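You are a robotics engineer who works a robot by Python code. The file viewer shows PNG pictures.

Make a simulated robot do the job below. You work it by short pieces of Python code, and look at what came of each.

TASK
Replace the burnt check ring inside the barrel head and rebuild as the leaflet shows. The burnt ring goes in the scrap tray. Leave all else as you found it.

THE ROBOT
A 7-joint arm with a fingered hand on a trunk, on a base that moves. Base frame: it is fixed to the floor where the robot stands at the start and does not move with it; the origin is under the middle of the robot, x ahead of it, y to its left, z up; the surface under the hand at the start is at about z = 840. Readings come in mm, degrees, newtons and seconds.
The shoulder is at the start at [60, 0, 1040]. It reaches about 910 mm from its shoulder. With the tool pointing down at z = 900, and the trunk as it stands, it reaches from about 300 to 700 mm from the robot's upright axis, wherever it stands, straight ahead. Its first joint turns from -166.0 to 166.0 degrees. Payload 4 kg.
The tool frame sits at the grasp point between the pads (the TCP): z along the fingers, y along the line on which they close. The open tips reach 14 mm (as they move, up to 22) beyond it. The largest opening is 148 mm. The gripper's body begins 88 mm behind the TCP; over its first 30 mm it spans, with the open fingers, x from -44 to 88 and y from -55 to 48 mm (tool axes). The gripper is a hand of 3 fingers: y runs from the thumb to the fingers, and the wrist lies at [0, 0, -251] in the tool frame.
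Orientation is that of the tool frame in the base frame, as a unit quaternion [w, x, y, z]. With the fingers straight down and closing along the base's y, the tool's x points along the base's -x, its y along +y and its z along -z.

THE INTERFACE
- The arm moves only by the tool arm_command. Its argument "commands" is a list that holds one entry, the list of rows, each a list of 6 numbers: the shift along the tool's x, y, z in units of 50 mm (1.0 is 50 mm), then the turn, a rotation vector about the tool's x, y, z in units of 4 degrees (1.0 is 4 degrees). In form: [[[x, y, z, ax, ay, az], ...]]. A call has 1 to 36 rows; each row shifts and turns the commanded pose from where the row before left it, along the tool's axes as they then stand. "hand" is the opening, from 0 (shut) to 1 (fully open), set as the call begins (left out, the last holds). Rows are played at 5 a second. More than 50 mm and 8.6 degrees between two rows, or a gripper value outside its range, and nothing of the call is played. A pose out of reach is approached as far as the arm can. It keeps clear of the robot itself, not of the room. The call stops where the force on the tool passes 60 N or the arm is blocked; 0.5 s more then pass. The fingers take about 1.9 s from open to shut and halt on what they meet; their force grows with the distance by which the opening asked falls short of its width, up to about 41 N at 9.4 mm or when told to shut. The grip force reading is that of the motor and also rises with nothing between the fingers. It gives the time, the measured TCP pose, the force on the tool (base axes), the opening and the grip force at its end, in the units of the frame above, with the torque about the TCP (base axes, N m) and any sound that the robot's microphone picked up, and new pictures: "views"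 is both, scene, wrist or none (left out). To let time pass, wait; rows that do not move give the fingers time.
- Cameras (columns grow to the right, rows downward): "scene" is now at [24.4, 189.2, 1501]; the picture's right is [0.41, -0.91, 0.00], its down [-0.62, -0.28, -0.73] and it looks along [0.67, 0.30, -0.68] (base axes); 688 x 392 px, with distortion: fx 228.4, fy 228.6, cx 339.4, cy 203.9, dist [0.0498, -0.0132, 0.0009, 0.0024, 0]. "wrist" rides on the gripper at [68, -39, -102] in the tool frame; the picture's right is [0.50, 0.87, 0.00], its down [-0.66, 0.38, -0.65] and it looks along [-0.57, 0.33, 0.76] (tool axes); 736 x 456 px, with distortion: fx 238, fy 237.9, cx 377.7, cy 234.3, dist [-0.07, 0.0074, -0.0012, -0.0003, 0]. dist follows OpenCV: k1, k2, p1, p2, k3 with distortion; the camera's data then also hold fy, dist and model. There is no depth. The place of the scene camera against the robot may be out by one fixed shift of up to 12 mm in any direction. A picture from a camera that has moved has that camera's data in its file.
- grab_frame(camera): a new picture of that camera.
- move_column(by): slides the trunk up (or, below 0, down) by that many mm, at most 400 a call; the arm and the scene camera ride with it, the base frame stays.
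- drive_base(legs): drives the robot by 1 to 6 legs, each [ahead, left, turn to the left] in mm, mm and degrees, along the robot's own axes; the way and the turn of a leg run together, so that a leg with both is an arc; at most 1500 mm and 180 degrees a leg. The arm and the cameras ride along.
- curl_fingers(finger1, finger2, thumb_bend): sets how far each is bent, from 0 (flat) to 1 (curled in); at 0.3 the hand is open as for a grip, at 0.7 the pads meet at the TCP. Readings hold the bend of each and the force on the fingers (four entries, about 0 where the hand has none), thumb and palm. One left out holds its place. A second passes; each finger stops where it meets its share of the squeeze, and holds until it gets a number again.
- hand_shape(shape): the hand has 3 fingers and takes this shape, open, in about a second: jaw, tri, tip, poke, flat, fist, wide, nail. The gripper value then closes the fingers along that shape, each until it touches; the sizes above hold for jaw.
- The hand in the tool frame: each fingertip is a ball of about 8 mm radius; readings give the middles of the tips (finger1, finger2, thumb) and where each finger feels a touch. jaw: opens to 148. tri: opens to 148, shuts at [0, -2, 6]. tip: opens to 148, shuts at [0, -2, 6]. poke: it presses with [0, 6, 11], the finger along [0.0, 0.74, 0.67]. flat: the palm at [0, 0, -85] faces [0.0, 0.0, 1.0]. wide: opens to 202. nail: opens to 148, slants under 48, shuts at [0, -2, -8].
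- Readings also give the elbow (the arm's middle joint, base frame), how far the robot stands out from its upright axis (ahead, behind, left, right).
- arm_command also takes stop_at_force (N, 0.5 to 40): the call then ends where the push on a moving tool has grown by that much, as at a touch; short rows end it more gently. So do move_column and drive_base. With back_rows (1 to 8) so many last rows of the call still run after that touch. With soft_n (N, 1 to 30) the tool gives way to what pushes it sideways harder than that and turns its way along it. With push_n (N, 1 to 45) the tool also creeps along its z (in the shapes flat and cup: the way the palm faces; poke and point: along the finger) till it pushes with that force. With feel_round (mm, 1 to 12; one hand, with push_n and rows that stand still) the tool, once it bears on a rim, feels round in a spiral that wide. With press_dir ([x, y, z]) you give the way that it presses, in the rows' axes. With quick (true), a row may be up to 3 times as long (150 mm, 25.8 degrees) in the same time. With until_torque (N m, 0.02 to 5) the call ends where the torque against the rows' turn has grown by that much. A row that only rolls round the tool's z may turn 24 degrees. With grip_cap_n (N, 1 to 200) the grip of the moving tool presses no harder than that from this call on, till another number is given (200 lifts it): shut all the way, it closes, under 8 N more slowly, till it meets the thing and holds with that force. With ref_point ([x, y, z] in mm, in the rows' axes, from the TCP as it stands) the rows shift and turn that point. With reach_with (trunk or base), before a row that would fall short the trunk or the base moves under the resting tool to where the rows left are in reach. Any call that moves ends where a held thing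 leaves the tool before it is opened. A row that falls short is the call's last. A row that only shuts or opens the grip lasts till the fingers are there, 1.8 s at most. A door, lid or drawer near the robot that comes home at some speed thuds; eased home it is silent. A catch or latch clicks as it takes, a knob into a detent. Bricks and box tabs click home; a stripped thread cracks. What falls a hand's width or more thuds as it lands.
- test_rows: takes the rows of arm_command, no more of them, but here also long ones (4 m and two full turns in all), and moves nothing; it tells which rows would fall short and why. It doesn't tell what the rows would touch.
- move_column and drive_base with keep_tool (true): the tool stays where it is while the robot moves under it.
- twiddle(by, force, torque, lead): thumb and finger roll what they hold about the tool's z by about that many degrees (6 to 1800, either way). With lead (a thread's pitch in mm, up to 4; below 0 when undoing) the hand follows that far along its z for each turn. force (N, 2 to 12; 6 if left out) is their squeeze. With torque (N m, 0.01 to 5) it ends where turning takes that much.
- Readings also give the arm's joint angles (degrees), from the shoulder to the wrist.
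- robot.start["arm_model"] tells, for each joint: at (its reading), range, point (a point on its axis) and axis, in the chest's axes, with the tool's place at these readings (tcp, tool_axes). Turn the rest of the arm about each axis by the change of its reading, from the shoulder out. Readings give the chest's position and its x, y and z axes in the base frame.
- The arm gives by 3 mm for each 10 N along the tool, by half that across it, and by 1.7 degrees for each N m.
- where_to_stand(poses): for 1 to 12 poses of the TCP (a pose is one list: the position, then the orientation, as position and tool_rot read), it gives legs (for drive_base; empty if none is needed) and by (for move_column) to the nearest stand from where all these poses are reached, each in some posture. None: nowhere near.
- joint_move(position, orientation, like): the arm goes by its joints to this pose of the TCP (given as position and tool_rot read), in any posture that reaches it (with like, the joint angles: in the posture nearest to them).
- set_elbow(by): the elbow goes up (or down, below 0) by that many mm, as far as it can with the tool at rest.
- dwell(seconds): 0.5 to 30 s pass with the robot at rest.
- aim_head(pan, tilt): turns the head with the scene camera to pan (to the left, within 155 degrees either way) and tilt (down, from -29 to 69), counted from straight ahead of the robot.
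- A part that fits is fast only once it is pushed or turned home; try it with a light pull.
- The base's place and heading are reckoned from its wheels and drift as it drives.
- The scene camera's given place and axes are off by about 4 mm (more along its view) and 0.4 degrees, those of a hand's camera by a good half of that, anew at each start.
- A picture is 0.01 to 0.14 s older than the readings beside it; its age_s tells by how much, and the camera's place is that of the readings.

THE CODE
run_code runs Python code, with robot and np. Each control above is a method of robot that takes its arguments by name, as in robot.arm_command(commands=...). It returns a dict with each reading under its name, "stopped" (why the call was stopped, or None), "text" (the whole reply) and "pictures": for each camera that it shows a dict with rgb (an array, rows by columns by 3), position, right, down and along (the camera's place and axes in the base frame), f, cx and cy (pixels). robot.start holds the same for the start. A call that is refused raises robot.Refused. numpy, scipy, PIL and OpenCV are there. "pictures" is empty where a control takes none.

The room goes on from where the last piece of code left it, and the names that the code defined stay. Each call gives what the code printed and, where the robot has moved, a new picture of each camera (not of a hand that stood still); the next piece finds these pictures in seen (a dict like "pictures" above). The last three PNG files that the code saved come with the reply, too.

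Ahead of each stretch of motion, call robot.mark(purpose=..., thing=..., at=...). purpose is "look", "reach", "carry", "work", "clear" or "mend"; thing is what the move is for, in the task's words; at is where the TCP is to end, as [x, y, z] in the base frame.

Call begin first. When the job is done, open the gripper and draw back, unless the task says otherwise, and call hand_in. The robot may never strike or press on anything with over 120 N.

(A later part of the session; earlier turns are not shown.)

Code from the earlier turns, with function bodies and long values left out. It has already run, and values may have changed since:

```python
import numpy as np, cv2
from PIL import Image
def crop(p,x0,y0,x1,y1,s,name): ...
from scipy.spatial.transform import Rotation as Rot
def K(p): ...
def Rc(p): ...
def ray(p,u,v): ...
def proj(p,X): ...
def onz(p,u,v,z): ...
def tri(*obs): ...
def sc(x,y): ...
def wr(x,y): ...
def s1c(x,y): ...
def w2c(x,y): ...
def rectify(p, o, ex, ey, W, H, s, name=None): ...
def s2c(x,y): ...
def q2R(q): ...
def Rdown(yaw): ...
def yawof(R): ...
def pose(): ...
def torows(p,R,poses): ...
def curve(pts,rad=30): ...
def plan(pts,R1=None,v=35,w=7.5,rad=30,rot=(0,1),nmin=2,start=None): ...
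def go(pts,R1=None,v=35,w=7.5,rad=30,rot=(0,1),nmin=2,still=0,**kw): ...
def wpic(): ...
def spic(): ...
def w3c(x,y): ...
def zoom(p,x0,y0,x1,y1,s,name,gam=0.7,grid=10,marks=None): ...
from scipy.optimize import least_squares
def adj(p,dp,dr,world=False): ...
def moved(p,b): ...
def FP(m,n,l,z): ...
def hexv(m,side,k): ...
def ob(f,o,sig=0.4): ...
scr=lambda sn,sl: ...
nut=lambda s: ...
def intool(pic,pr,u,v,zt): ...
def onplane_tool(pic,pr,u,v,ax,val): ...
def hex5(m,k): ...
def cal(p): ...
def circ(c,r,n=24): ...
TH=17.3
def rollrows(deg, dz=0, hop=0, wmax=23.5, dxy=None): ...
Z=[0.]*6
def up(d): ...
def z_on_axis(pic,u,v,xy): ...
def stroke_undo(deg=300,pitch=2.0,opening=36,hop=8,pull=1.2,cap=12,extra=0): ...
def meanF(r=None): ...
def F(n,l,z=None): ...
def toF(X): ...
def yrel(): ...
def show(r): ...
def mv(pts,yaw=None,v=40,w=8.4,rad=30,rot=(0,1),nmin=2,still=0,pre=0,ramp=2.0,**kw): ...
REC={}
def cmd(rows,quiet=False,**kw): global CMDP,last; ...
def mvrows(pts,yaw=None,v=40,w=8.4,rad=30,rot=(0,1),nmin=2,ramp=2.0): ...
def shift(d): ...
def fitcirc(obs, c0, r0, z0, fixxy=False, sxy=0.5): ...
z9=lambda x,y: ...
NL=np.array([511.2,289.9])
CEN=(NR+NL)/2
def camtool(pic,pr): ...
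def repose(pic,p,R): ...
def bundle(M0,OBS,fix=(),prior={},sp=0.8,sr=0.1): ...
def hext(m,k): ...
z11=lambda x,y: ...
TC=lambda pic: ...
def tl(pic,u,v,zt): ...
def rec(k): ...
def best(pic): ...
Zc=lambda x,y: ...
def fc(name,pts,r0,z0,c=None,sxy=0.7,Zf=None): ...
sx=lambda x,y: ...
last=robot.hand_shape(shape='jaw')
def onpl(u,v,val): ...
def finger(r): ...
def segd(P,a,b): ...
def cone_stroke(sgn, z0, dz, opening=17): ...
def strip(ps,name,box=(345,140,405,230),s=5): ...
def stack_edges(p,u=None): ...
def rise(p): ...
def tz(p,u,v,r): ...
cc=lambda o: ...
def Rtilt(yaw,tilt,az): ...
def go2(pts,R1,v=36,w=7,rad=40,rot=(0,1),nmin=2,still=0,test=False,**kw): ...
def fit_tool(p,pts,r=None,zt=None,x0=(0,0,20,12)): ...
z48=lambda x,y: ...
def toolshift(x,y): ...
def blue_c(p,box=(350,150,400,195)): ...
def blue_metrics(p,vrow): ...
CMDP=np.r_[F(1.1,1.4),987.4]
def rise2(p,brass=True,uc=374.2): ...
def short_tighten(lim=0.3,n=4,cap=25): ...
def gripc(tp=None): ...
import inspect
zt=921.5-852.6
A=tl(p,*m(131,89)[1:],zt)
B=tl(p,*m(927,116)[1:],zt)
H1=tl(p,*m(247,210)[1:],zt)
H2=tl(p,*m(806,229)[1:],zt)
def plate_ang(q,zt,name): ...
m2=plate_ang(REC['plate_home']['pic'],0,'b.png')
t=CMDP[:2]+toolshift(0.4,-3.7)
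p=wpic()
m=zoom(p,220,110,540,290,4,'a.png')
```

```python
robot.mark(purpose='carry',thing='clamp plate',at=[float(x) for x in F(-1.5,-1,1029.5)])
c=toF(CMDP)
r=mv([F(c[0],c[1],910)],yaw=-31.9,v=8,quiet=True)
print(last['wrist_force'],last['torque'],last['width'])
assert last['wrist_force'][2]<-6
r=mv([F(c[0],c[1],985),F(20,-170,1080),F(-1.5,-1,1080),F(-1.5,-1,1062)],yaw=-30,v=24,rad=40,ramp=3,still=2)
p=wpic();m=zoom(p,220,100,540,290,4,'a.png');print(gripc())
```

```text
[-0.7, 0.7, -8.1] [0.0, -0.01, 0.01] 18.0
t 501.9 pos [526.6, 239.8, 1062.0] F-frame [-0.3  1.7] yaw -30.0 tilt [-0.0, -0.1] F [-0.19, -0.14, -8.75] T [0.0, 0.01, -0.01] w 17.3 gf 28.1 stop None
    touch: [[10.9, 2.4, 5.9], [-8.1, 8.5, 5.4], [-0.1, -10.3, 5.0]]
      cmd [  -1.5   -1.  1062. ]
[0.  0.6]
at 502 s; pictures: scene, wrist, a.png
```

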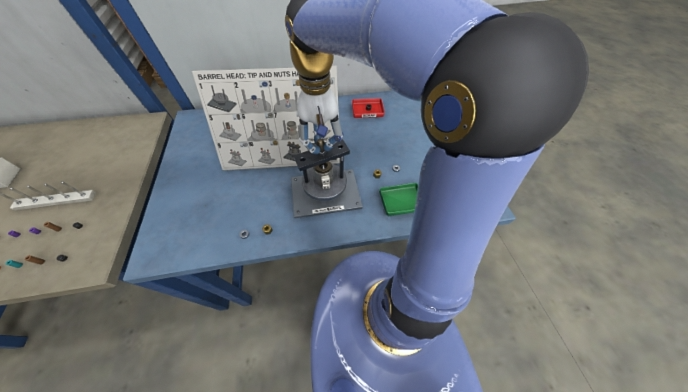

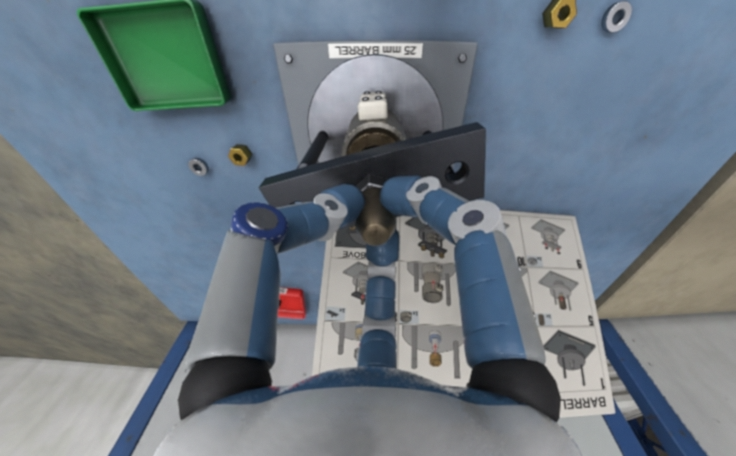

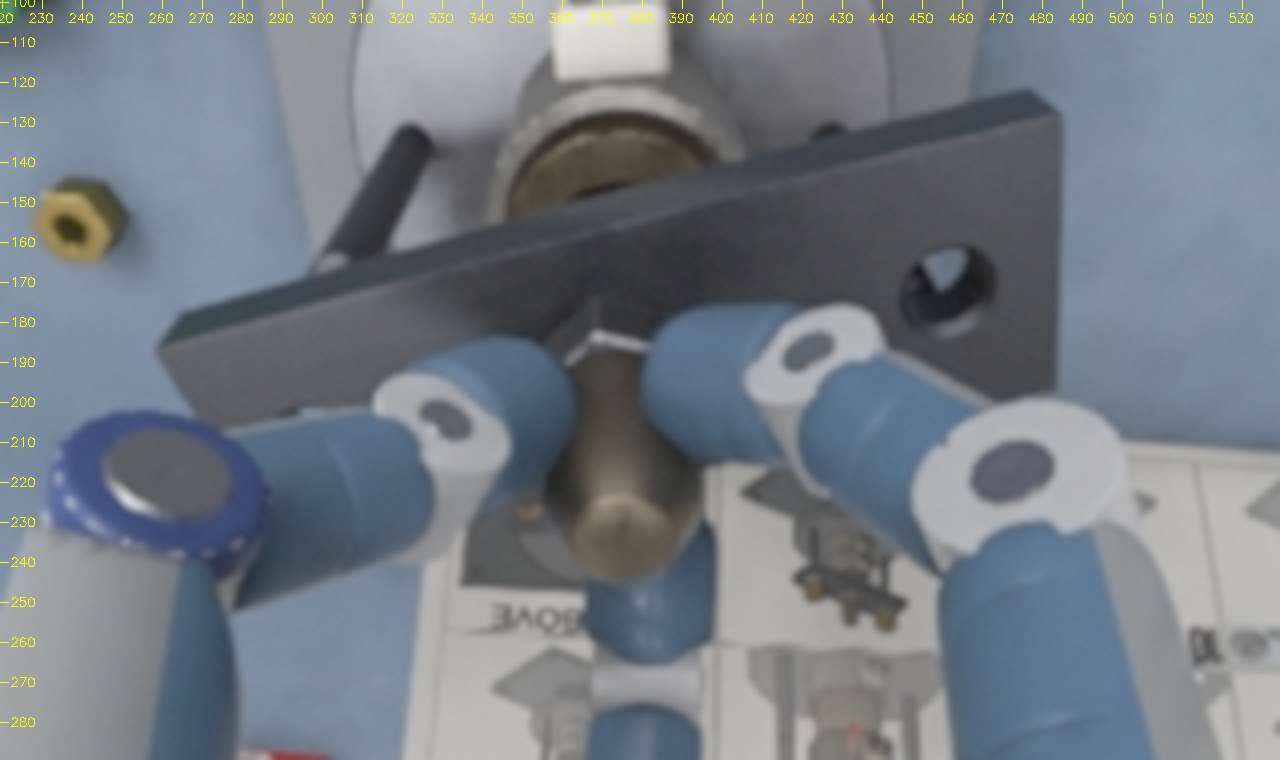

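```python
print(last['fingertips'],last['finger forces'],last['bend'])
def fitplate(p,obs):
    T=TC(p)
    M={'ftl':(-71.6,-24,0),'ftr':(71.6,-24,0),'fbl':(-71.6,-24,12.6),'fbr':(71.6,-24,12.6),'hl':(-54.1,0,0),'hr':(54.1,0,0),'noz':(0,0,-42)}
    ks=list(obs);X=np.array([M[k] for k in ks],float);U=np.array([obs[k] for k in ks])
    # plate axes in tool: X=(cos a, sin a), Y = away from camera
    def W(x,X):
        R=Rot.from_euler('ZYX',x[3:],degrees=True).as_matrix()
        return X@R.T+x[:3]
    def res(x): return (np.array([proj(T,w) for w in W(x,X)]).reshape(-1,2)-U).ravel()
    s=least_squares(res,[0,0,33,60,0,0])
    return s.x,np.sqrt(np.mean(s.fun**2)),lambda P:W(s.x,np.array(P,float))
obs={k:m(*v)[1:] for k,v in dict(ftl=(157,348),ftr=(1061,117),fbl=(184,315),fbr=(1030,89),hr=(948,284),noz=(623,535)).items()}
x,e,W=fitplate(p,obs);print(x,e,W([[-54.1,0,12.6],[54.1,0,12.6],[0,0,12.6]]))
q=REC['plate_home']['pic']
obs={k:m2(*v)[1:] for k,v in dict(ftl=(147,189),ftr=(1080,193),fbl=(177,160),fbr=(1052,163),noz=(612,490)).items()}
x0,e0,W0=fitplate(q,obs);print(x0,e0,W0([[-54.1,0,12.6],[54.1,0,12.6]]))
print('stud R top',tl(p,*m(330,268)[1:],1062-1009),'stud R foot',tl(p,*m(412,143)[1:],1062-916),'stud L foot',tl(p,*m(828,143)[1:],1062-916))
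```

```text
[[15.0, 4.3, 6.2], [-10.7, 11.7, 4.5], [0.8, -14.8, 5.1]] [26.4, 26.6, 0.0, 0.1, 25.0, 0.0] [0.66, 0.67, 0.65]
[-0.9 -0.5 33.7 45.3 -1.3  1.1] 0.598514226993196 [[-39.  -39.4  45. ]
 [ 37.   37.6  47.5]
 [ -1.   -0.9  46.2]]
[-1.3 -1.  34.4 60.3 -0.2  0.1] 0.19443967795737446 [[-28.1 -48.1  46.9]
 [ 25.6  45.9  47.2]]
stud R top [-18.7 -49.4  53. ] stud R foot [-27.9 -48.  146. ] stud L foot [ 25.9  45.1 146. ]
at 502 s; pictures: none, as the robot has not moved
```

```python
r=cmd([[0,0,0,0,0,a/4] for a in (1.5,3,3.5,3.2,2.3,1.2)]+[Z])
p=wpic();m=zoom(p,220,100,540,290,4,'a.png');print(last['fingertips'])
```

```text
t 503.8 pos [527.6, 238.8, 1061.7] F-frame [0.4 0.4] yaw -44.8 tilt [0.1, -0.0] F [0.2, -0.7, -8.2] T [0.02, -0.06, -0.06] w 16.2 gf 28.2 stop None
    touch: [[12.0, 0.7, 4.7], [-5.8, 9.8, 4.9], [0.1, -10.4, 5.4]]
      cmd [  -1.5   -1.  1062. ]
[[15.9, 0.1, 4.8], [-7.3, 14.0, 5.1], [-0.5, -13.9, 5.4]]
at 504 s; pictures: scene, wrist, a.png
```

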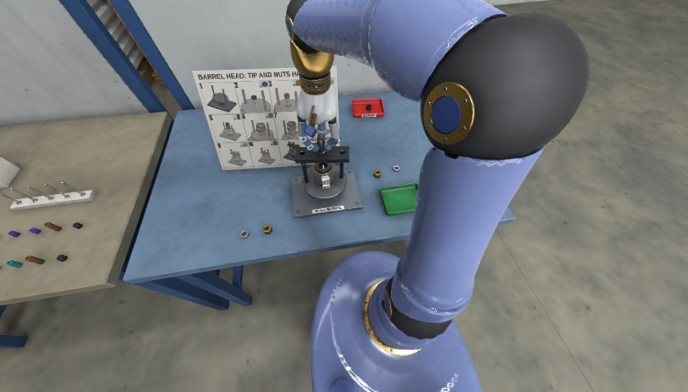

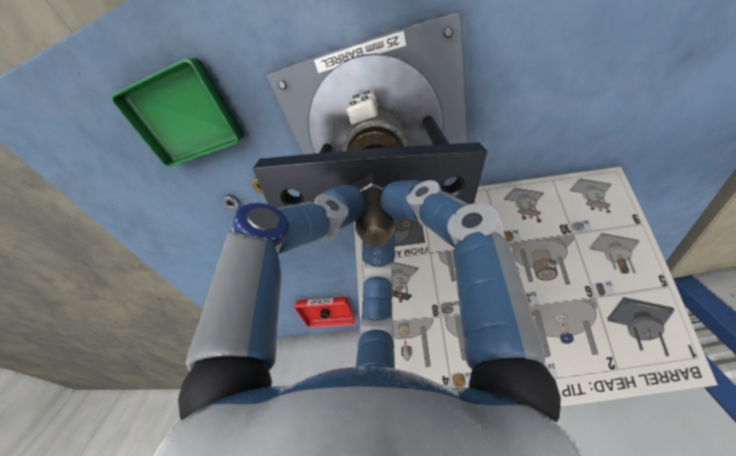

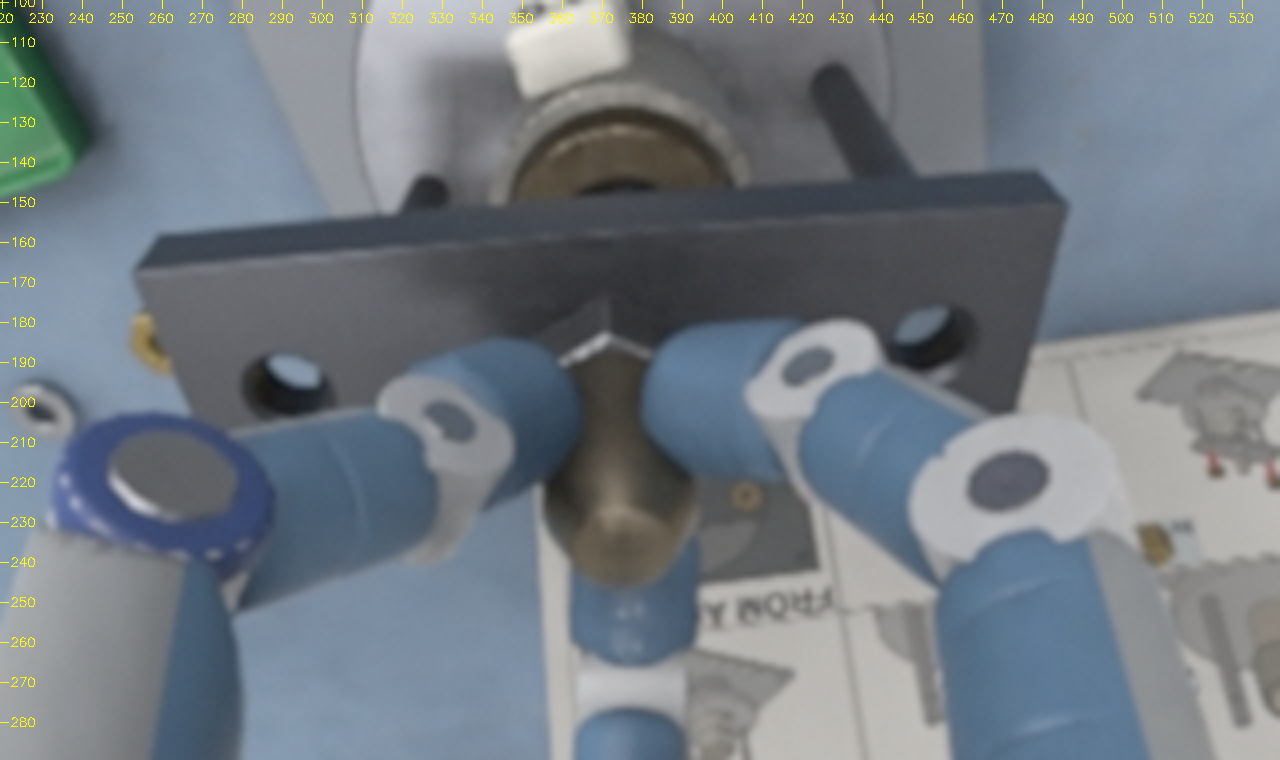

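```python
pics=[];ts=[]
for i in range(6):
    r=robot.grab_frame(camera='wrist');pics.append(r['pictures']['wrist']);ts.append(r.get('time_s'))
    last=robot.dwell(seconds=0.5);print(last['time_s'],last['fingertips'],last['width'],last['torque'])
ims=[p_['rgb'][100:260,240:510] for p_ in pics]
im=np.vstack([np.hstack(ims[:3]),np.hstack(ims[3:])]);Image.fromarray(cv2.resize(im,None,fx=2,fy=2,interpolation=cv2.INTER_CUBIC)).save('a.png');print(ts)
```

```text
504.3 [[10.6, -15.5, -2.5], [11.3, 18.6, -3.4], [-0.6, -8.4, 2.0]] 11.0 [-0.1, -0.11, 0.05]
504.8 [[10.6, -15.5, -2.5], [11.3, 18.6, -3.4], [0.7, -8.1, 2.8]] 9.8 [-0.13, -0.1, 0.01]
505.3 [[10.6, -15.5, -2.5], [11.3, 18.6, -3.4], [0.3, -8.4, 1.5]] 9.8 [-0.06, -0.11, -0.02]
505.8 [[10.6, -15.5, -2.5], [11.3, 18.6, -3.4], [0.3, -8.4, 1.5]] 9.7 [-0.14, -0.11, -0.02]
506.3 [[10.6, -15.5, -2.5], [11.3, 18.6, -3.4], [0.3, -8.4, 1.5]] 9.7 [-0.1, -0.08, 0.0]
506.8 [[10.6, -15.5, -2.5], [11.3, 18.6, -3.4], [0.3, -8.4, 1.5]] 9.7 [-0.09, -0.09, 0.0]
[None, None, None, None, None, None]
at 507 s; pictures: scene, wrist, a.png
```

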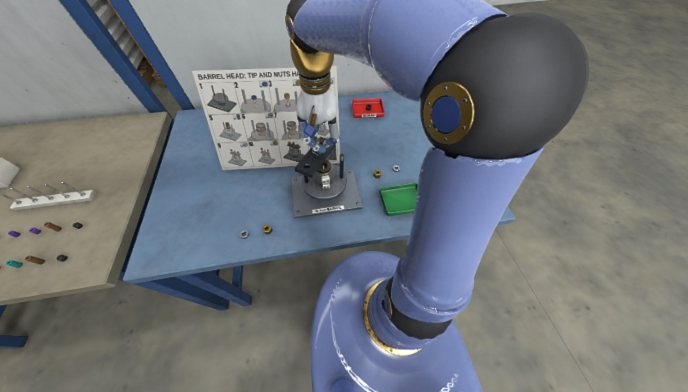

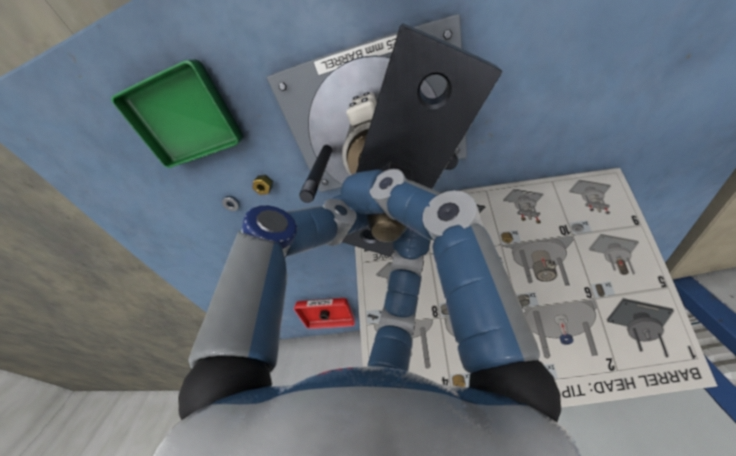

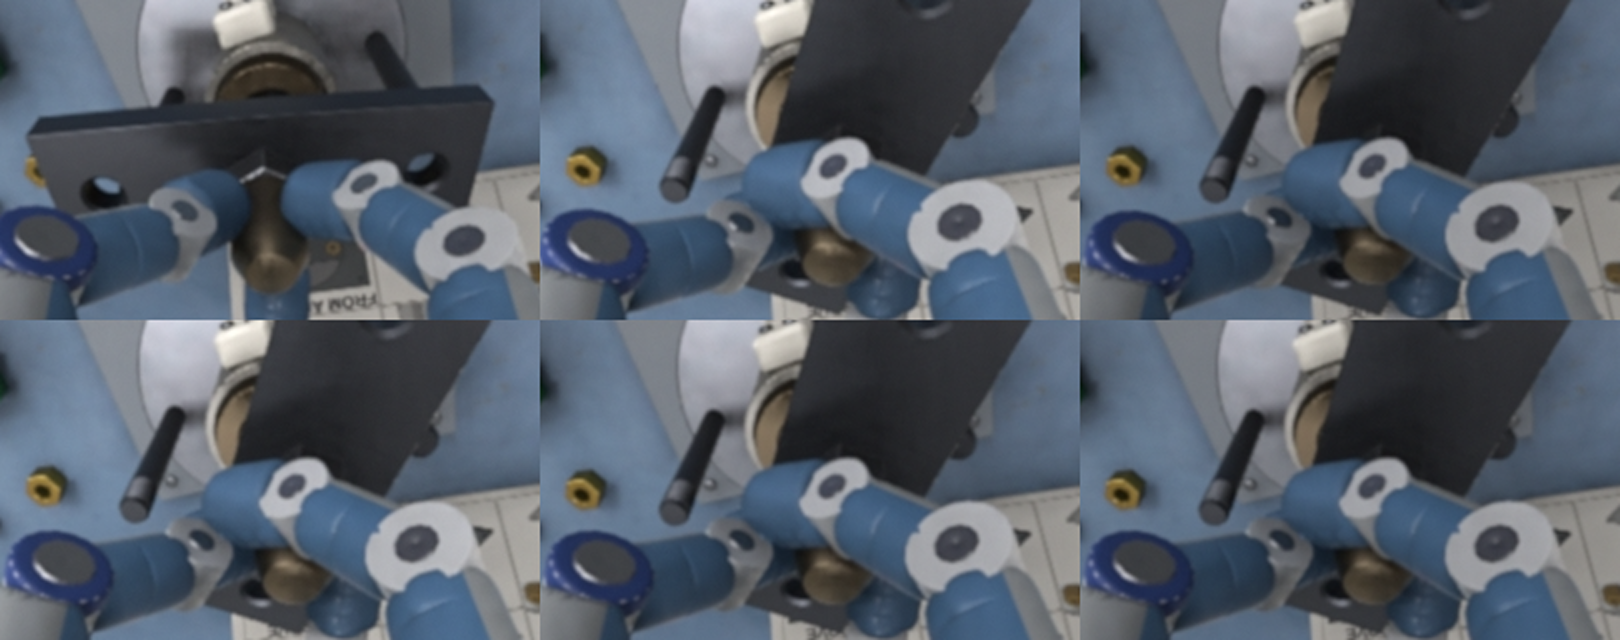

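```python
print(last['text'])
p=wpic();m=zoom(p,280,10,530,290,4,'a.png')
s_=spic();ms=zoom(s_,280,110,370,220,9,'b.png')
```

```text
time_s: 506.8
position: [527.1, 239.5, 1063.0]
tool_rot: [-0.001, 0.236, 0.972, 0.0]
wrist_force: [0.2, -0.7, -8.0]
mean force: [-0.03, -0.15, -8.2]
torque: [-0.09, -0.09, 0.0]
width: 9.7
gripper_force: 27.7
shape: jaw
bend: [0.74, 0.75, 0.67]
finger forces: [26.2, 28.0, 0.0, 0.1, 31.5, 0.0]
fingertips: [[10.6, -15.5, -2.5], [11.3, 18.6, -3.4], [0.3, -8.4, 1.5]]
touch: [[11.2, -8.7, -6.1], [10.7, 14.0, -2.6], [4.1, -8.2, -0.1]]
joint angles: [5.2, 9.9, 24.7, 97.1, -4.2, 74.0, -24.5]
elbow: [272.6, 45.4, 1368.7]
trunk travel left (down, up): [-478.0, 112.0]
robot x, y, heading: [129.9, -15.8, 17.9]
stands out: [508.0, 342.0, 326.0, 292.0]
chest position: [129.9, -10.0, 1042.9]
chest axes: [[0.9519, 0.3063, -0.0005], [-0.3063, 0.9519, -0.0002], [0.0004, 0.0004, 1.0]]
head pan, tilt: [-10.0, 58.0]
at 507 s; pictures: a.png, b.png
```

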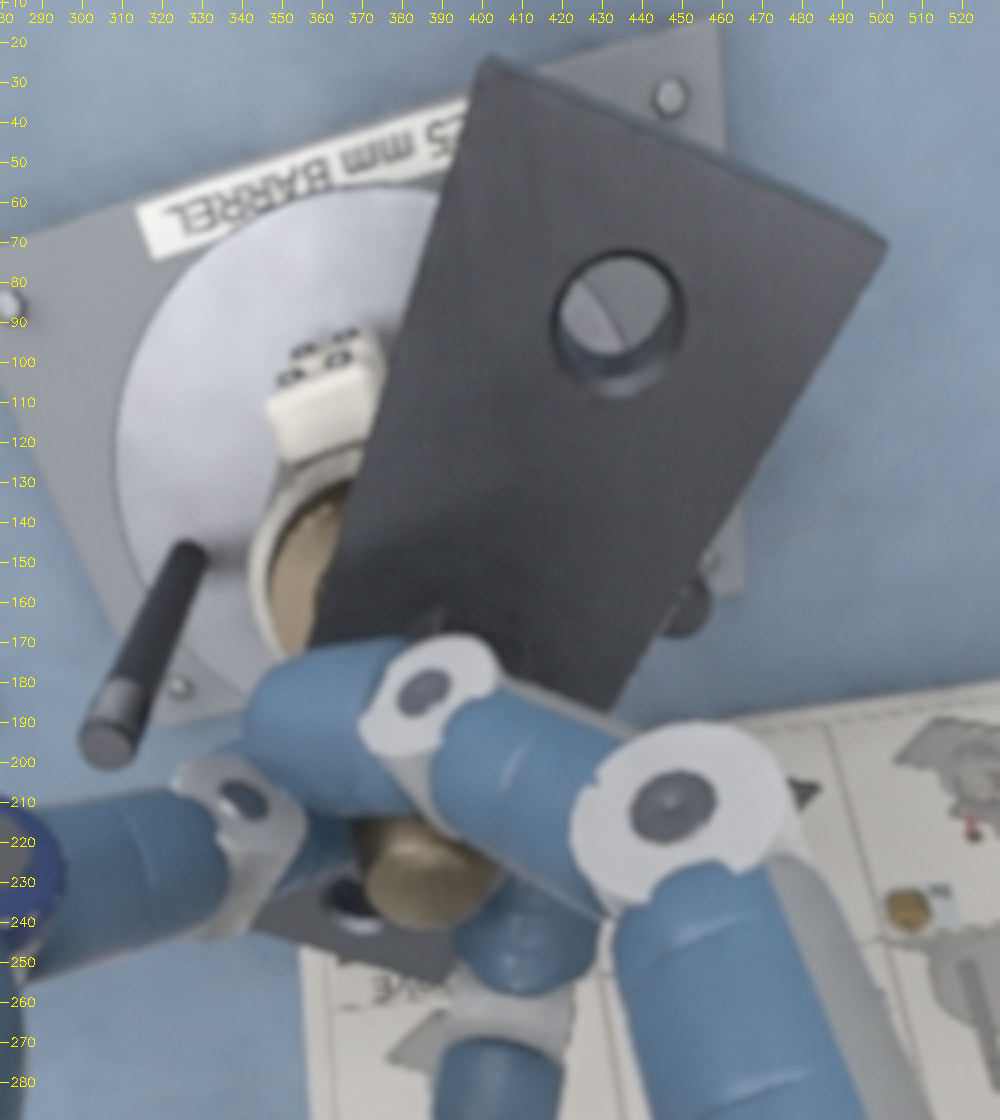

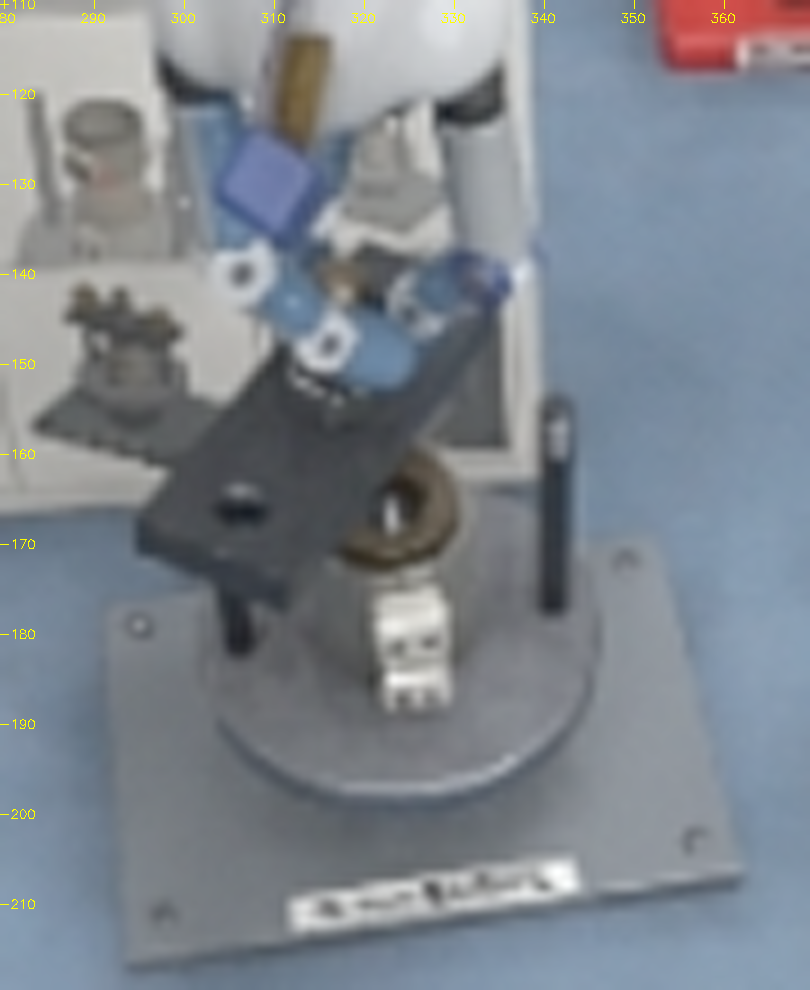

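```python
PM={'ftl':(-71.6,-24,0),'ftr':(71.6,-24,0),'fbl':(-71.6,-24,12.6),'fbr':(71.6,-24,12.6),'hl':(-54.1,0,0),'hr':(54.1,0,0),'noz':(0,0,-42),
    'btl':(-71.6,24,0),'btr':(71.6,24,0),'bbl':(-71.6,24,12.6),'bbr':(71.6,24,12.6),'hrb':(54.1,0,12.6),'hlb':(-54.1,0,12.6)}
def fitplate(p,obs,x0=[0,0,33,60,0,0],edges={}):
    T=TC(p);ks=list(obs);X=np.array([PM[k] for k in ks],float);U=np.array([obs[k] for k in ks])
    def W(x,X): return np.array(X,float)@Rot.from_euler('ZYX',x[3:],degrees=True).as_matrix().T+x[:3]
    def res(x):
        r_=list((proj(T,W(x,X))-U).ravel())
        for (a,b),pts in edges.items():
            L=proj(T,W(x,np.linspace(PM[a],PM[b],300)))
            for u in pts:
                d=np.linalg.norm(L-u,axis=1);i=min(max(d.argmin(),1),298);t=L[i+1]-L[i-1];t/=np.linalg.norm(t)
                r_.append((np.array(u)-L[i])@[-t[1],t[0]])
        return r_
    s=least_squares(res,x0)
    return s.x,s.fun.round(1),lambda P:W(s.x,P)
obs={k:m(*v)[1:] for k,v in dict(ftr=(482,64),btr=(889,247),hr=(619,321),noz=(428,878),hl=(357,908)).items()}
edges={('ftl','ftr'):[m(310,635)[1:],m(395,340)[1:]],('btl','btr'):[m(612,705)[1:],m(750,480)[1:]],('ftl','btl'):[m(300,947)[1:],m(440,980)[1:]]}
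x,e,W=fitplate(p,obs,[5,5,33,0,0,0],edges);print(x,e)
P0,R0=pose()
Rp=R0@Rot.from_euler('ZYX',x[3:],degrees=True).as_matrix()
print('plate axes in base',Rp.round(3))
for k in PM: print(k,toF(P0+R0@W([PM[k]])[0]))
print('centre top',toF(P0+R0@W([[0,0,0]])[0]))
T=TC(p)
mk=np.vstack([proj(T,W(np.linspace(PM[a],PM[b],40))) for a,b in [('ftl','ftr'),('btl','btr'),('ftl','btl'),('ftr','btr'),('fbr','bbr')]]+[proj(T,W(circ(PM[k],r_))) for k,r_ in [('hr',7.5),('hl',7.5),('hrb',6.6),('noz',6.5)]])
zoom(p,280,10,530,290,4,'a.png',marks=mk)
```

```text
[ 14.6   4.5  28.2 -12.2   7.6  -4.8] [-0.5 -0.4  0.1  0.3 -0.3  0.5  0.8 -0.4  0.3 -1.3  0.8  0.  -0.7 -0.2
  0.5 -1.5]
plate axes in base [[-1.   0.3 -0.1]
 [ 0.3  1.   0.1]
 [ 0.1  0.1 -1. ]]
ftl [  39.7  -43.4 1023.2]
ftr [ -80.1   32.6 1042.4]
fbl [  38.8  -41.6 1010.7]
fbr [ -81.    34.4 1030. ]
hl [  38.1  -14.1 1027.5]
hr [ -52.4   43.4 1042.1]
noz [  -4.3    8.7 1076.3]
btl [  65.8   -3.3 1027.2]
btr [ -54.    72.7 1046.4]
bbl [  64.9   -1.5 1014.7]
bbr [ -54.9   74.5 1034. ]
hrb [ -53.3   45.2 1029.6]
hlb [  37.2  -12.3 1015.1]
centre top [  -7.2   14.7 1034.8]
at 507 s; pictures: a.png
```

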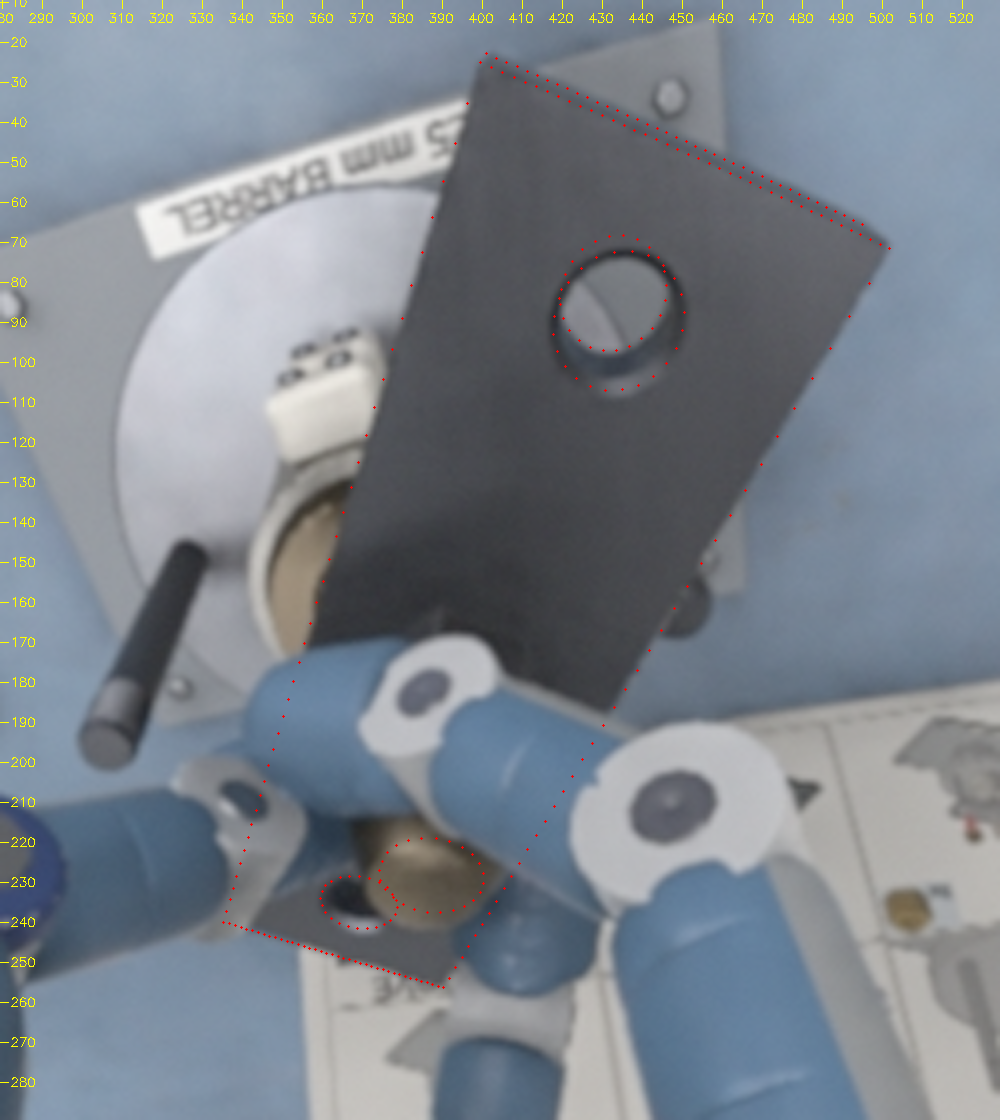

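```python
t_=np.radians(TH);nv=np.array([np.cos(t_),np.sin(t_),0]);lv=np.array([-np.sin(t_),np.cos(t_),0])
Rtarget=np.c_[lv,nv,[0,0,-1]]
Rpt=Rot.from_euler('ZYX',x[3:],degrees=True).as_matrix();cpt=x[:3].copy()
P0=CMDP.copy();R0=pose()[1];Rp0=R0@Rpt;C0=P0+R0@cpt
# split into tilt and yaw
zp=Rp0[:,2];ax=np.cross(zp,[0,0,-1]);tilt=ax/np.linalg.norm(ax)*np.arcsin(np.linalg.norm(ax))
Rl=Rot.from_rotvec(tilt).as_matrix()@Rp0
dy=np.degrees(Rot.from_matrix(Rtarget@Rl.T).as_rotvec()[2]);print(np.degrees(np.linalg.norm(tilt)),dy)
C1=F(-1,-1.5,1030)
N=18;sm=lambda s:(lambda s:s*s*(3-2*s))(np.clip(s,0,1))
rows=[];Pp,Rq=P0,R0;low=[]
for i in range(1,N+1):
    s=i/N;Rp=Rot.from_euler('z',dy*sm(s),degrees=True).as_matrix()@Rot.from_rotvec(tilt*sm(s/0.45)).as_matrix()@Rp0
    C=C0+(C1-C0)*np.array([sm(s/0.7),sm(s/0.7),sm((s-0.4)/0.6)])
    R=Rp@Rpt.T;P=C-R@cpt
    rows.append([*(Rq.T@(P-Pp)/50),*(Rot.from_matrix(Rq.T@R).as_rotvec(degrees=True)/4)]);Pp,Rq=P,R
    low.append(round(min((C+Rp@np.array(PM[k]))[2] for k in ('fbl','fbr','bbl','bbr')),1))
print(low,toF(Pp),np.abs(np.array(rows)).max(0))
rows=[[float(v) for v in r_] for r_ in rows]
print(robot.test_rows(commands=[rows])['text'])
```

```text
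9.091664596088519 -57.28258855914376
[np.float64(1010.2), np.float64(1011.5), np.float64(1013.2), np.float64(1015.3), np.float64(1017.4), np.float64(1019.3), np.float64(1020.6), np.float64(1021.1), np.float64(1020.9), np.float64(1020.6), np.float64(1020.1), np.float64(1019.6), np.float64(1019.1), np.float64(1018.6), np.float64(1018.1), np.float64(1017.7), np.float64(1017.5), np.float64(1017.4)] [  -5.9  -10.9 1060.3] [0.  0.  0.  0.2 0.4 1.2]
every row is in reach
fingertips at the last pose, as now bent (base frame): [[509.0, 236.0, 1062.0], [544.0, 240.0, 1061.0], [517.0, 226.0, 1059.0]]
at 507 s; pictures: scene, wrist
```

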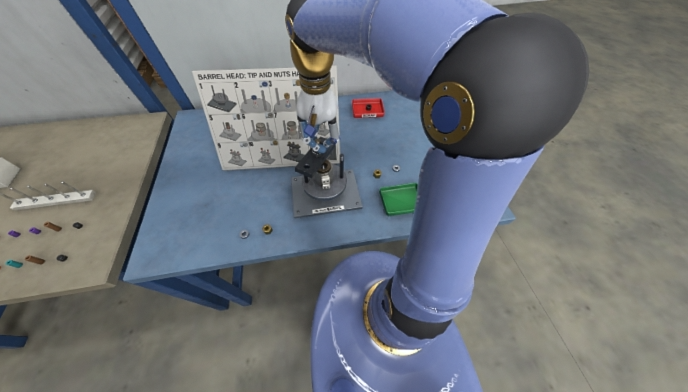

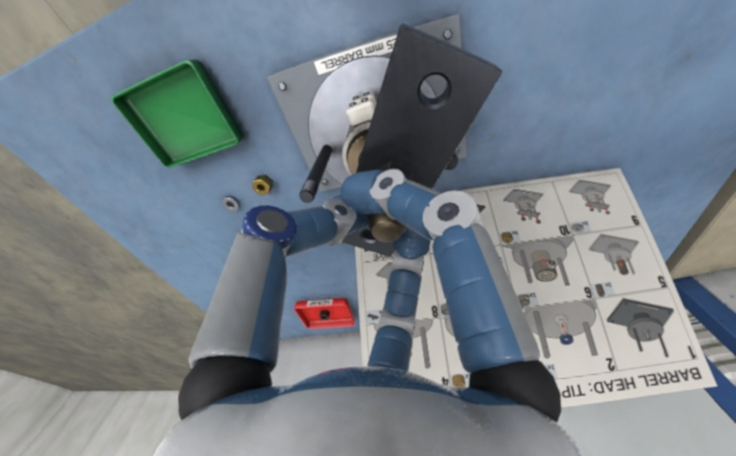

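```python
robot.mark(purpose='mend',thing='clamp plate (turned in the fingers)',at=[float(v) for v in Pp])
r=cmd(rows+[Z],stop_at_force=6)
print(last['fingertips'])
p=wpic();m=zoom(p,280,10,530,290,4,'a.png',marks=mk)
s_=spic();ms=zoom(s_,280,110,370,220,9,'b.png')
```

```text
t 510.9 pos [527.3, 227.5, 1061.3] F-frame [ -3.3 -10.3] yaw -102.0 tilt [-2.3, -9.1] F [0.3, 0.0, -9.7] T [-0.08, 0.04, -0.03] w 9.4 gf 28.2 stop None
    touch: [-, [10.8, 14.3, -2.3], [4.1, -7.6, 0.3]]
      cmd [  -5.9  -10.9 1060.3]
[[10.6, -15.5, -2.5], [10.5, 17.6, -3.5], [0.3, -8.4, 1.5]]
at 511 s; pictures: scene, wrist, a.png, b.png
```

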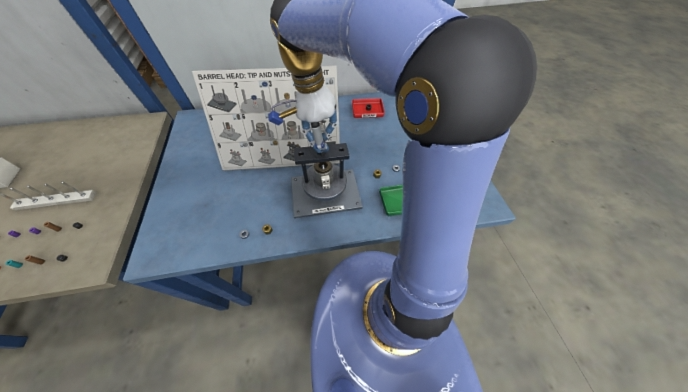

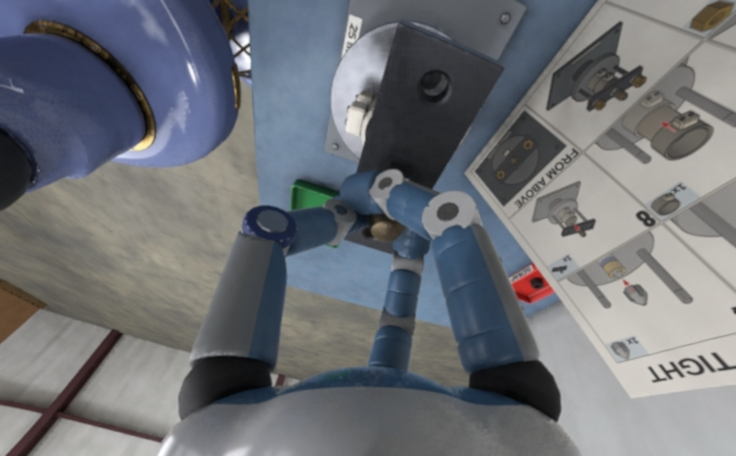

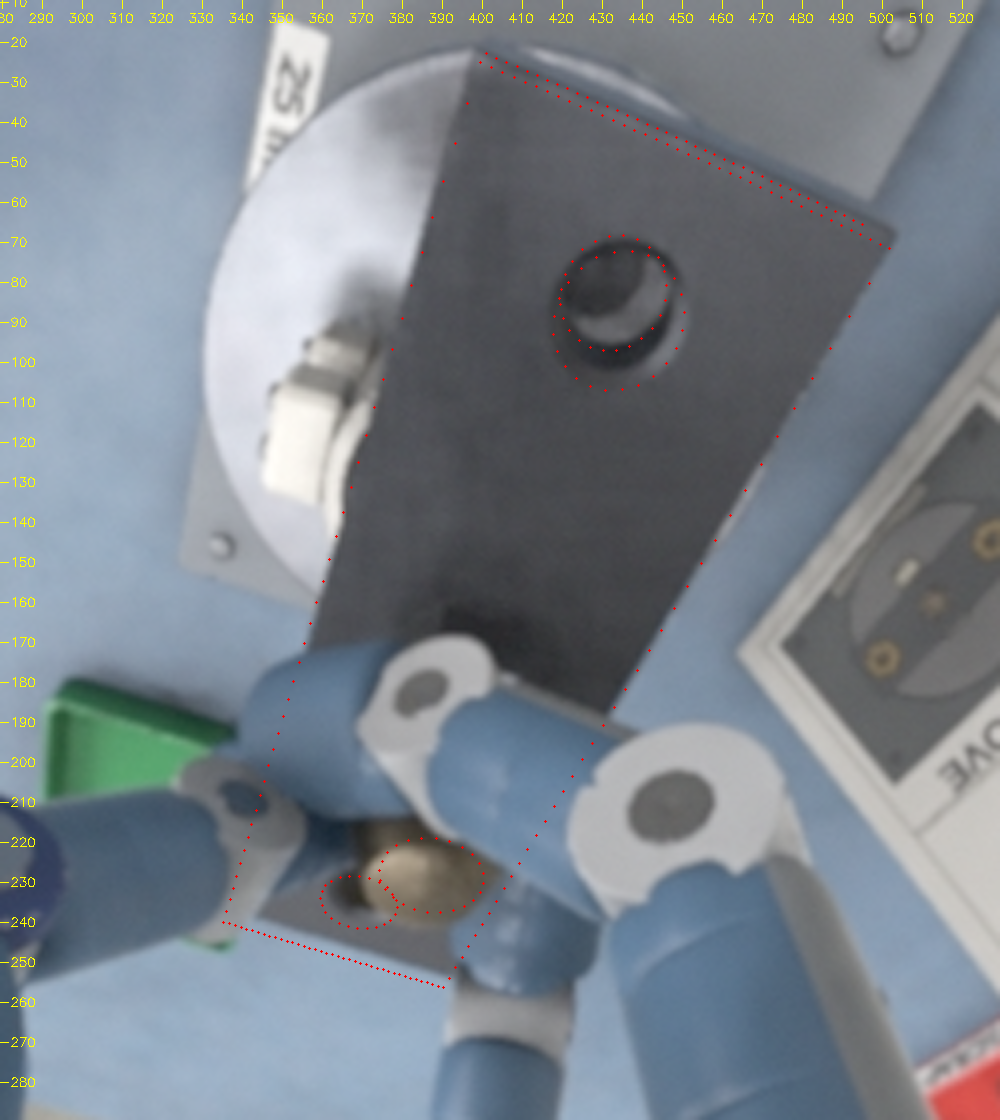

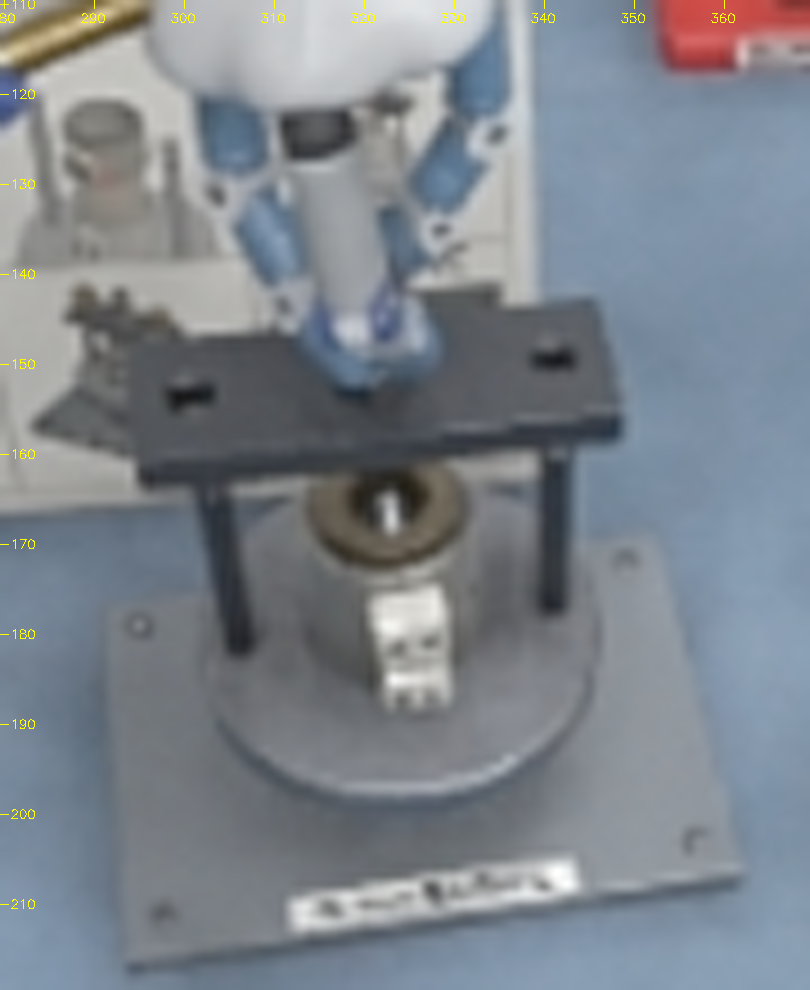

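```python
obs={k:m(*v)[1:] for k,v in dict(ftr=(473,52),btr=(897,238),hr=(619,312),noz=(424,876)).items()}
edges={('ftl','ftr'):[m(308,635)[1:],m(392,340)[1:],m(446,160)[1:]],('btl','btr'):[m(614,705)[1:],m(750,482)[1:]],('ftl','btl'):[m(300,932)[1:],m(440,974)[1:]]}
x,e,W=fitplate(p,obs,x,edges);print(x,e)
P0,R0=pose()
for k in ['hlb','hrb','fbl','fbr','bbl','bbr']: print(k,toF(P0+R0@W([PM[k]])[0]))
T=TC(p)
def b2t(X): return (np.atleast_2d(X)-P0)@R0
mk=np.vstack([proj(T,W(circ(PM[k],r_))) for k,r_ in [('hr',7.5),('hrb',6.6)]]+[proj(T,b2t(circ(np.r_[NL,1009],6,40)))])
m4=zoom(p,405,55,465,115,14,'a.png',marks=mk)
mk=np.vstack([proj(T,b2t(circ(np.r_[CEN,916],r_,120))) for r_ in (75,)])
m5=zoom(p,310,0,530,200,5,'b.png',marks=mk)
```

```text
Traceback (most recent call last):
  File "code116", line 4, in fitplate
    T=TC(p);ks=list(obs);X=np.array([PM[k] for k in ks],float);U=np.array([obs[k] for k in ks])
  File "code33", line 47, in <lambda>
    TC=lambda pic:cal(repose(pic,np.zeros(3),np.eye(3)))
                  ~~~^^^^^^^^^^^^^^^^^^^^^^^^^^^^^^^^^^^
  File "code18", line 12, in cal
    def cal(p): return adj(p,C[:3],C[3:6]) if p['f']>235 else adj(adj(p,C[6:9],[0,0,0],True),C[9:12],C[12:15])
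                       ~~~^^^^^^^^^^^^^^^^
  File "code12", line 6, in adj
    R2=R@Rot.from_rotvec(dr,degrees=True).as_matrix()
         ~~~~~~~~~~~~~~~^^^^^^^^^^^^^^^^^
ValueError: Expected `rot_vec` to have shape (3,) or (N, 3), got (0,)
at 511 s; pictures: none, as the robot has not moved
```

```python
import types
Tsave=dict(T)
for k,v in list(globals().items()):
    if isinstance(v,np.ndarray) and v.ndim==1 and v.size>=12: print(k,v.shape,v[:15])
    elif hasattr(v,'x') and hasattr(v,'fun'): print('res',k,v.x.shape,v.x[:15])
used=set()
for k,v in list(globals().items()):
    if isinstance(v,types.FunctionType):
        def names(c):
            s=set(c.co_names)
            for cc in c.co_consts:
                if isinstance(cc,types.CodeType): s|=names(cc)
            return s
        n=[a for a in names(v.__code__) if a in globals() and not callable(globals()[a]) and not isinstance(globals()[a],types.ModuleType)]
        if n: print(k,n)
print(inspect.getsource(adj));print(Tsave['position'],Tsave['along'])
```

```text
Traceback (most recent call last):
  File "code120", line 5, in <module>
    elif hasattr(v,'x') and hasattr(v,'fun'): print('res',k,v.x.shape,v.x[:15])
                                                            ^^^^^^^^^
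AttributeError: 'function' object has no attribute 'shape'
at 511 s; pictures: none, as the robot has not moved
```

```python
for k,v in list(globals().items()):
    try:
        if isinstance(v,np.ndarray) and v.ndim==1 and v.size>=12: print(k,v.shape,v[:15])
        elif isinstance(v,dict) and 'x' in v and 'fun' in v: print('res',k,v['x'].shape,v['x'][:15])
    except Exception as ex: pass
def names(c):
    s=set(c.co_names)
    for cc in c.co_consts:
        if isinstance(cc,types.CodeType): s|=names(cc)
    return s
for k,v in list(globals().items()):
    if isinstance(v,types.FunctionType):
        n=[a for a in names(v.__code__) if a in globals() and not callable(globals()[a]) and not isinstance(globals()[a],types.ModuleType)]
        if n: print(k,n)
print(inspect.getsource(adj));print(Tsave['position'],Tsave['along'])
```

```text
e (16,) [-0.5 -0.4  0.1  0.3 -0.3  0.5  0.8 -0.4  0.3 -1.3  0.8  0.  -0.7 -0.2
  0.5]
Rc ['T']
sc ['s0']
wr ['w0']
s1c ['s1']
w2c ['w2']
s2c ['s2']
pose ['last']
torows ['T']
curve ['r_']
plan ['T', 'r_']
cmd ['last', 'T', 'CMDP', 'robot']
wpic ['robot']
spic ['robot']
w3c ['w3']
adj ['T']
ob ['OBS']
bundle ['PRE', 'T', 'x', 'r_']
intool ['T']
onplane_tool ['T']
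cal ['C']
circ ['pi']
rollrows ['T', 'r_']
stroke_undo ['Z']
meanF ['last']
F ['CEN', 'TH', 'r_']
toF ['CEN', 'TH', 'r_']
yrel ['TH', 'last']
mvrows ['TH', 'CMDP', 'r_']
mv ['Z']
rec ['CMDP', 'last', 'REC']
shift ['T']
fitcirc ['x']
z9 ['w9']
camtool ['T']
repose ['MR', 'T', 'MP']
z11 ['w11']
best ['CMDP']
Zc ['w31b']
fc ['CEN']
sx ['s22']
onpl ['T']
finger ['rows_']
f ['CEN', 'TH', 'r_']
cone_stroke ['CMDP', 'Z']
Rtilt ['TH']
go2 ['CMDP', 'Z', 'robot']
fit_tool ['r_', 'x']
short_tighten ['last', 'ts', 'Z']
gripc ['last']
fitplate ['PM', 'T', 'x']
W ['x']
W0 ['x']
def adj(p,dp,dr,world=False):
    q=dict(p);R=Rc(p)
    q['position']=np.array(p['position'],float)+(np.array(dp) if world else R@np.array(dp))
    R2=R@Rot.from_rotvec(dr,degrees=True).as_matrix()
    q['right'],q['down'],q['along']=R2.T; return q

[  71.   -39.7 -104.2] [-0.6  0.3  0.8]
at 511 s; pictures: none, as the robot has not moved
```

```python
raw=repose(p,np.zeros(3),np.eye(3));Rr=Rc(raw)
C=np.zeros(15);C[:3]=Rr.T@(Tsave['position']-raw['position']);C[3:6]=Rot.from_matrix(Rr.T@Rc(Tsave)).as_rotvec(degrees=True)
CKEEP=C.copy();print(C[:6].tolist(),TC(p)['position'])
obs={k:m(*v)[1:] for k,v in dict(ftr=(473,52),btr=(897,238),hr=(619,312),noz=(424,876)).items()}
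edges={('ftl','ftr'):[m(308,635)[1:],m(392,340)[1:],m(446,160)[1:]],('btl','btr'):[m(614,705)[1:],m(750,482)[1:]],('ftl','btl'):[m(300,932)[1:],m(440,974)[1:]]}
x,e,W=fitplate(p,obs,x,edges);print(x,e)
P0,R0=pose()
for k in ['hlb','hrb','fbl','fbr','bbl','bbr']: print(k,toF(P0+R0@W([PM[k]])[0]))
T=TC(p)
def b2t(X): return (np.atleast_2d(X)-P0)@R0
mk=np.vstack([proj(T,W(circ(PM[k],r_))) for k,r_ in [('hr',7.5),('hrb',6.6)]]+[proj(T,b2t(circ(np.r_[NL,1009],6,40)))])
m4=zoom(p,405,55,465,115,14,'a.png',marks=mk)
mk=np.vstack([proj(T,b2t(circ(np.r_[CEN,916],r_,120))) for r_ in (70,)])
m5=zoom(p,310,0,530,200,5,'b.png',marks=mk)
```

```text
[1.1721527791063298, -0.12592502733433225, -4.0751236341449495, -0.05163901583305138, 0.07423563213360657, -0.018625596897925277] [  71.   -39.7 -104.2]
[ 15.7   4.3  28.3 -13.    9.3  -6. ] [ 0.5 -0.2 -0.  -0.1 -0.1  0.8  0.3 -0.5  0.2  0.3  0.7 -0.4 -0.2  0.2
 -0.1]
hlb [   2.2  -53.8 1016.9]
hrb [   1.7   54.4 1019.4]
fbl [ -21.7  -71.4 1016. ]
fbr [ -22.4   71.8 1019.4]
bbl [  26.3  -71.2 1016.9]
bbr [  25.6   72.  1020.2]
at 511 s; pictures: a.png, b.png
```

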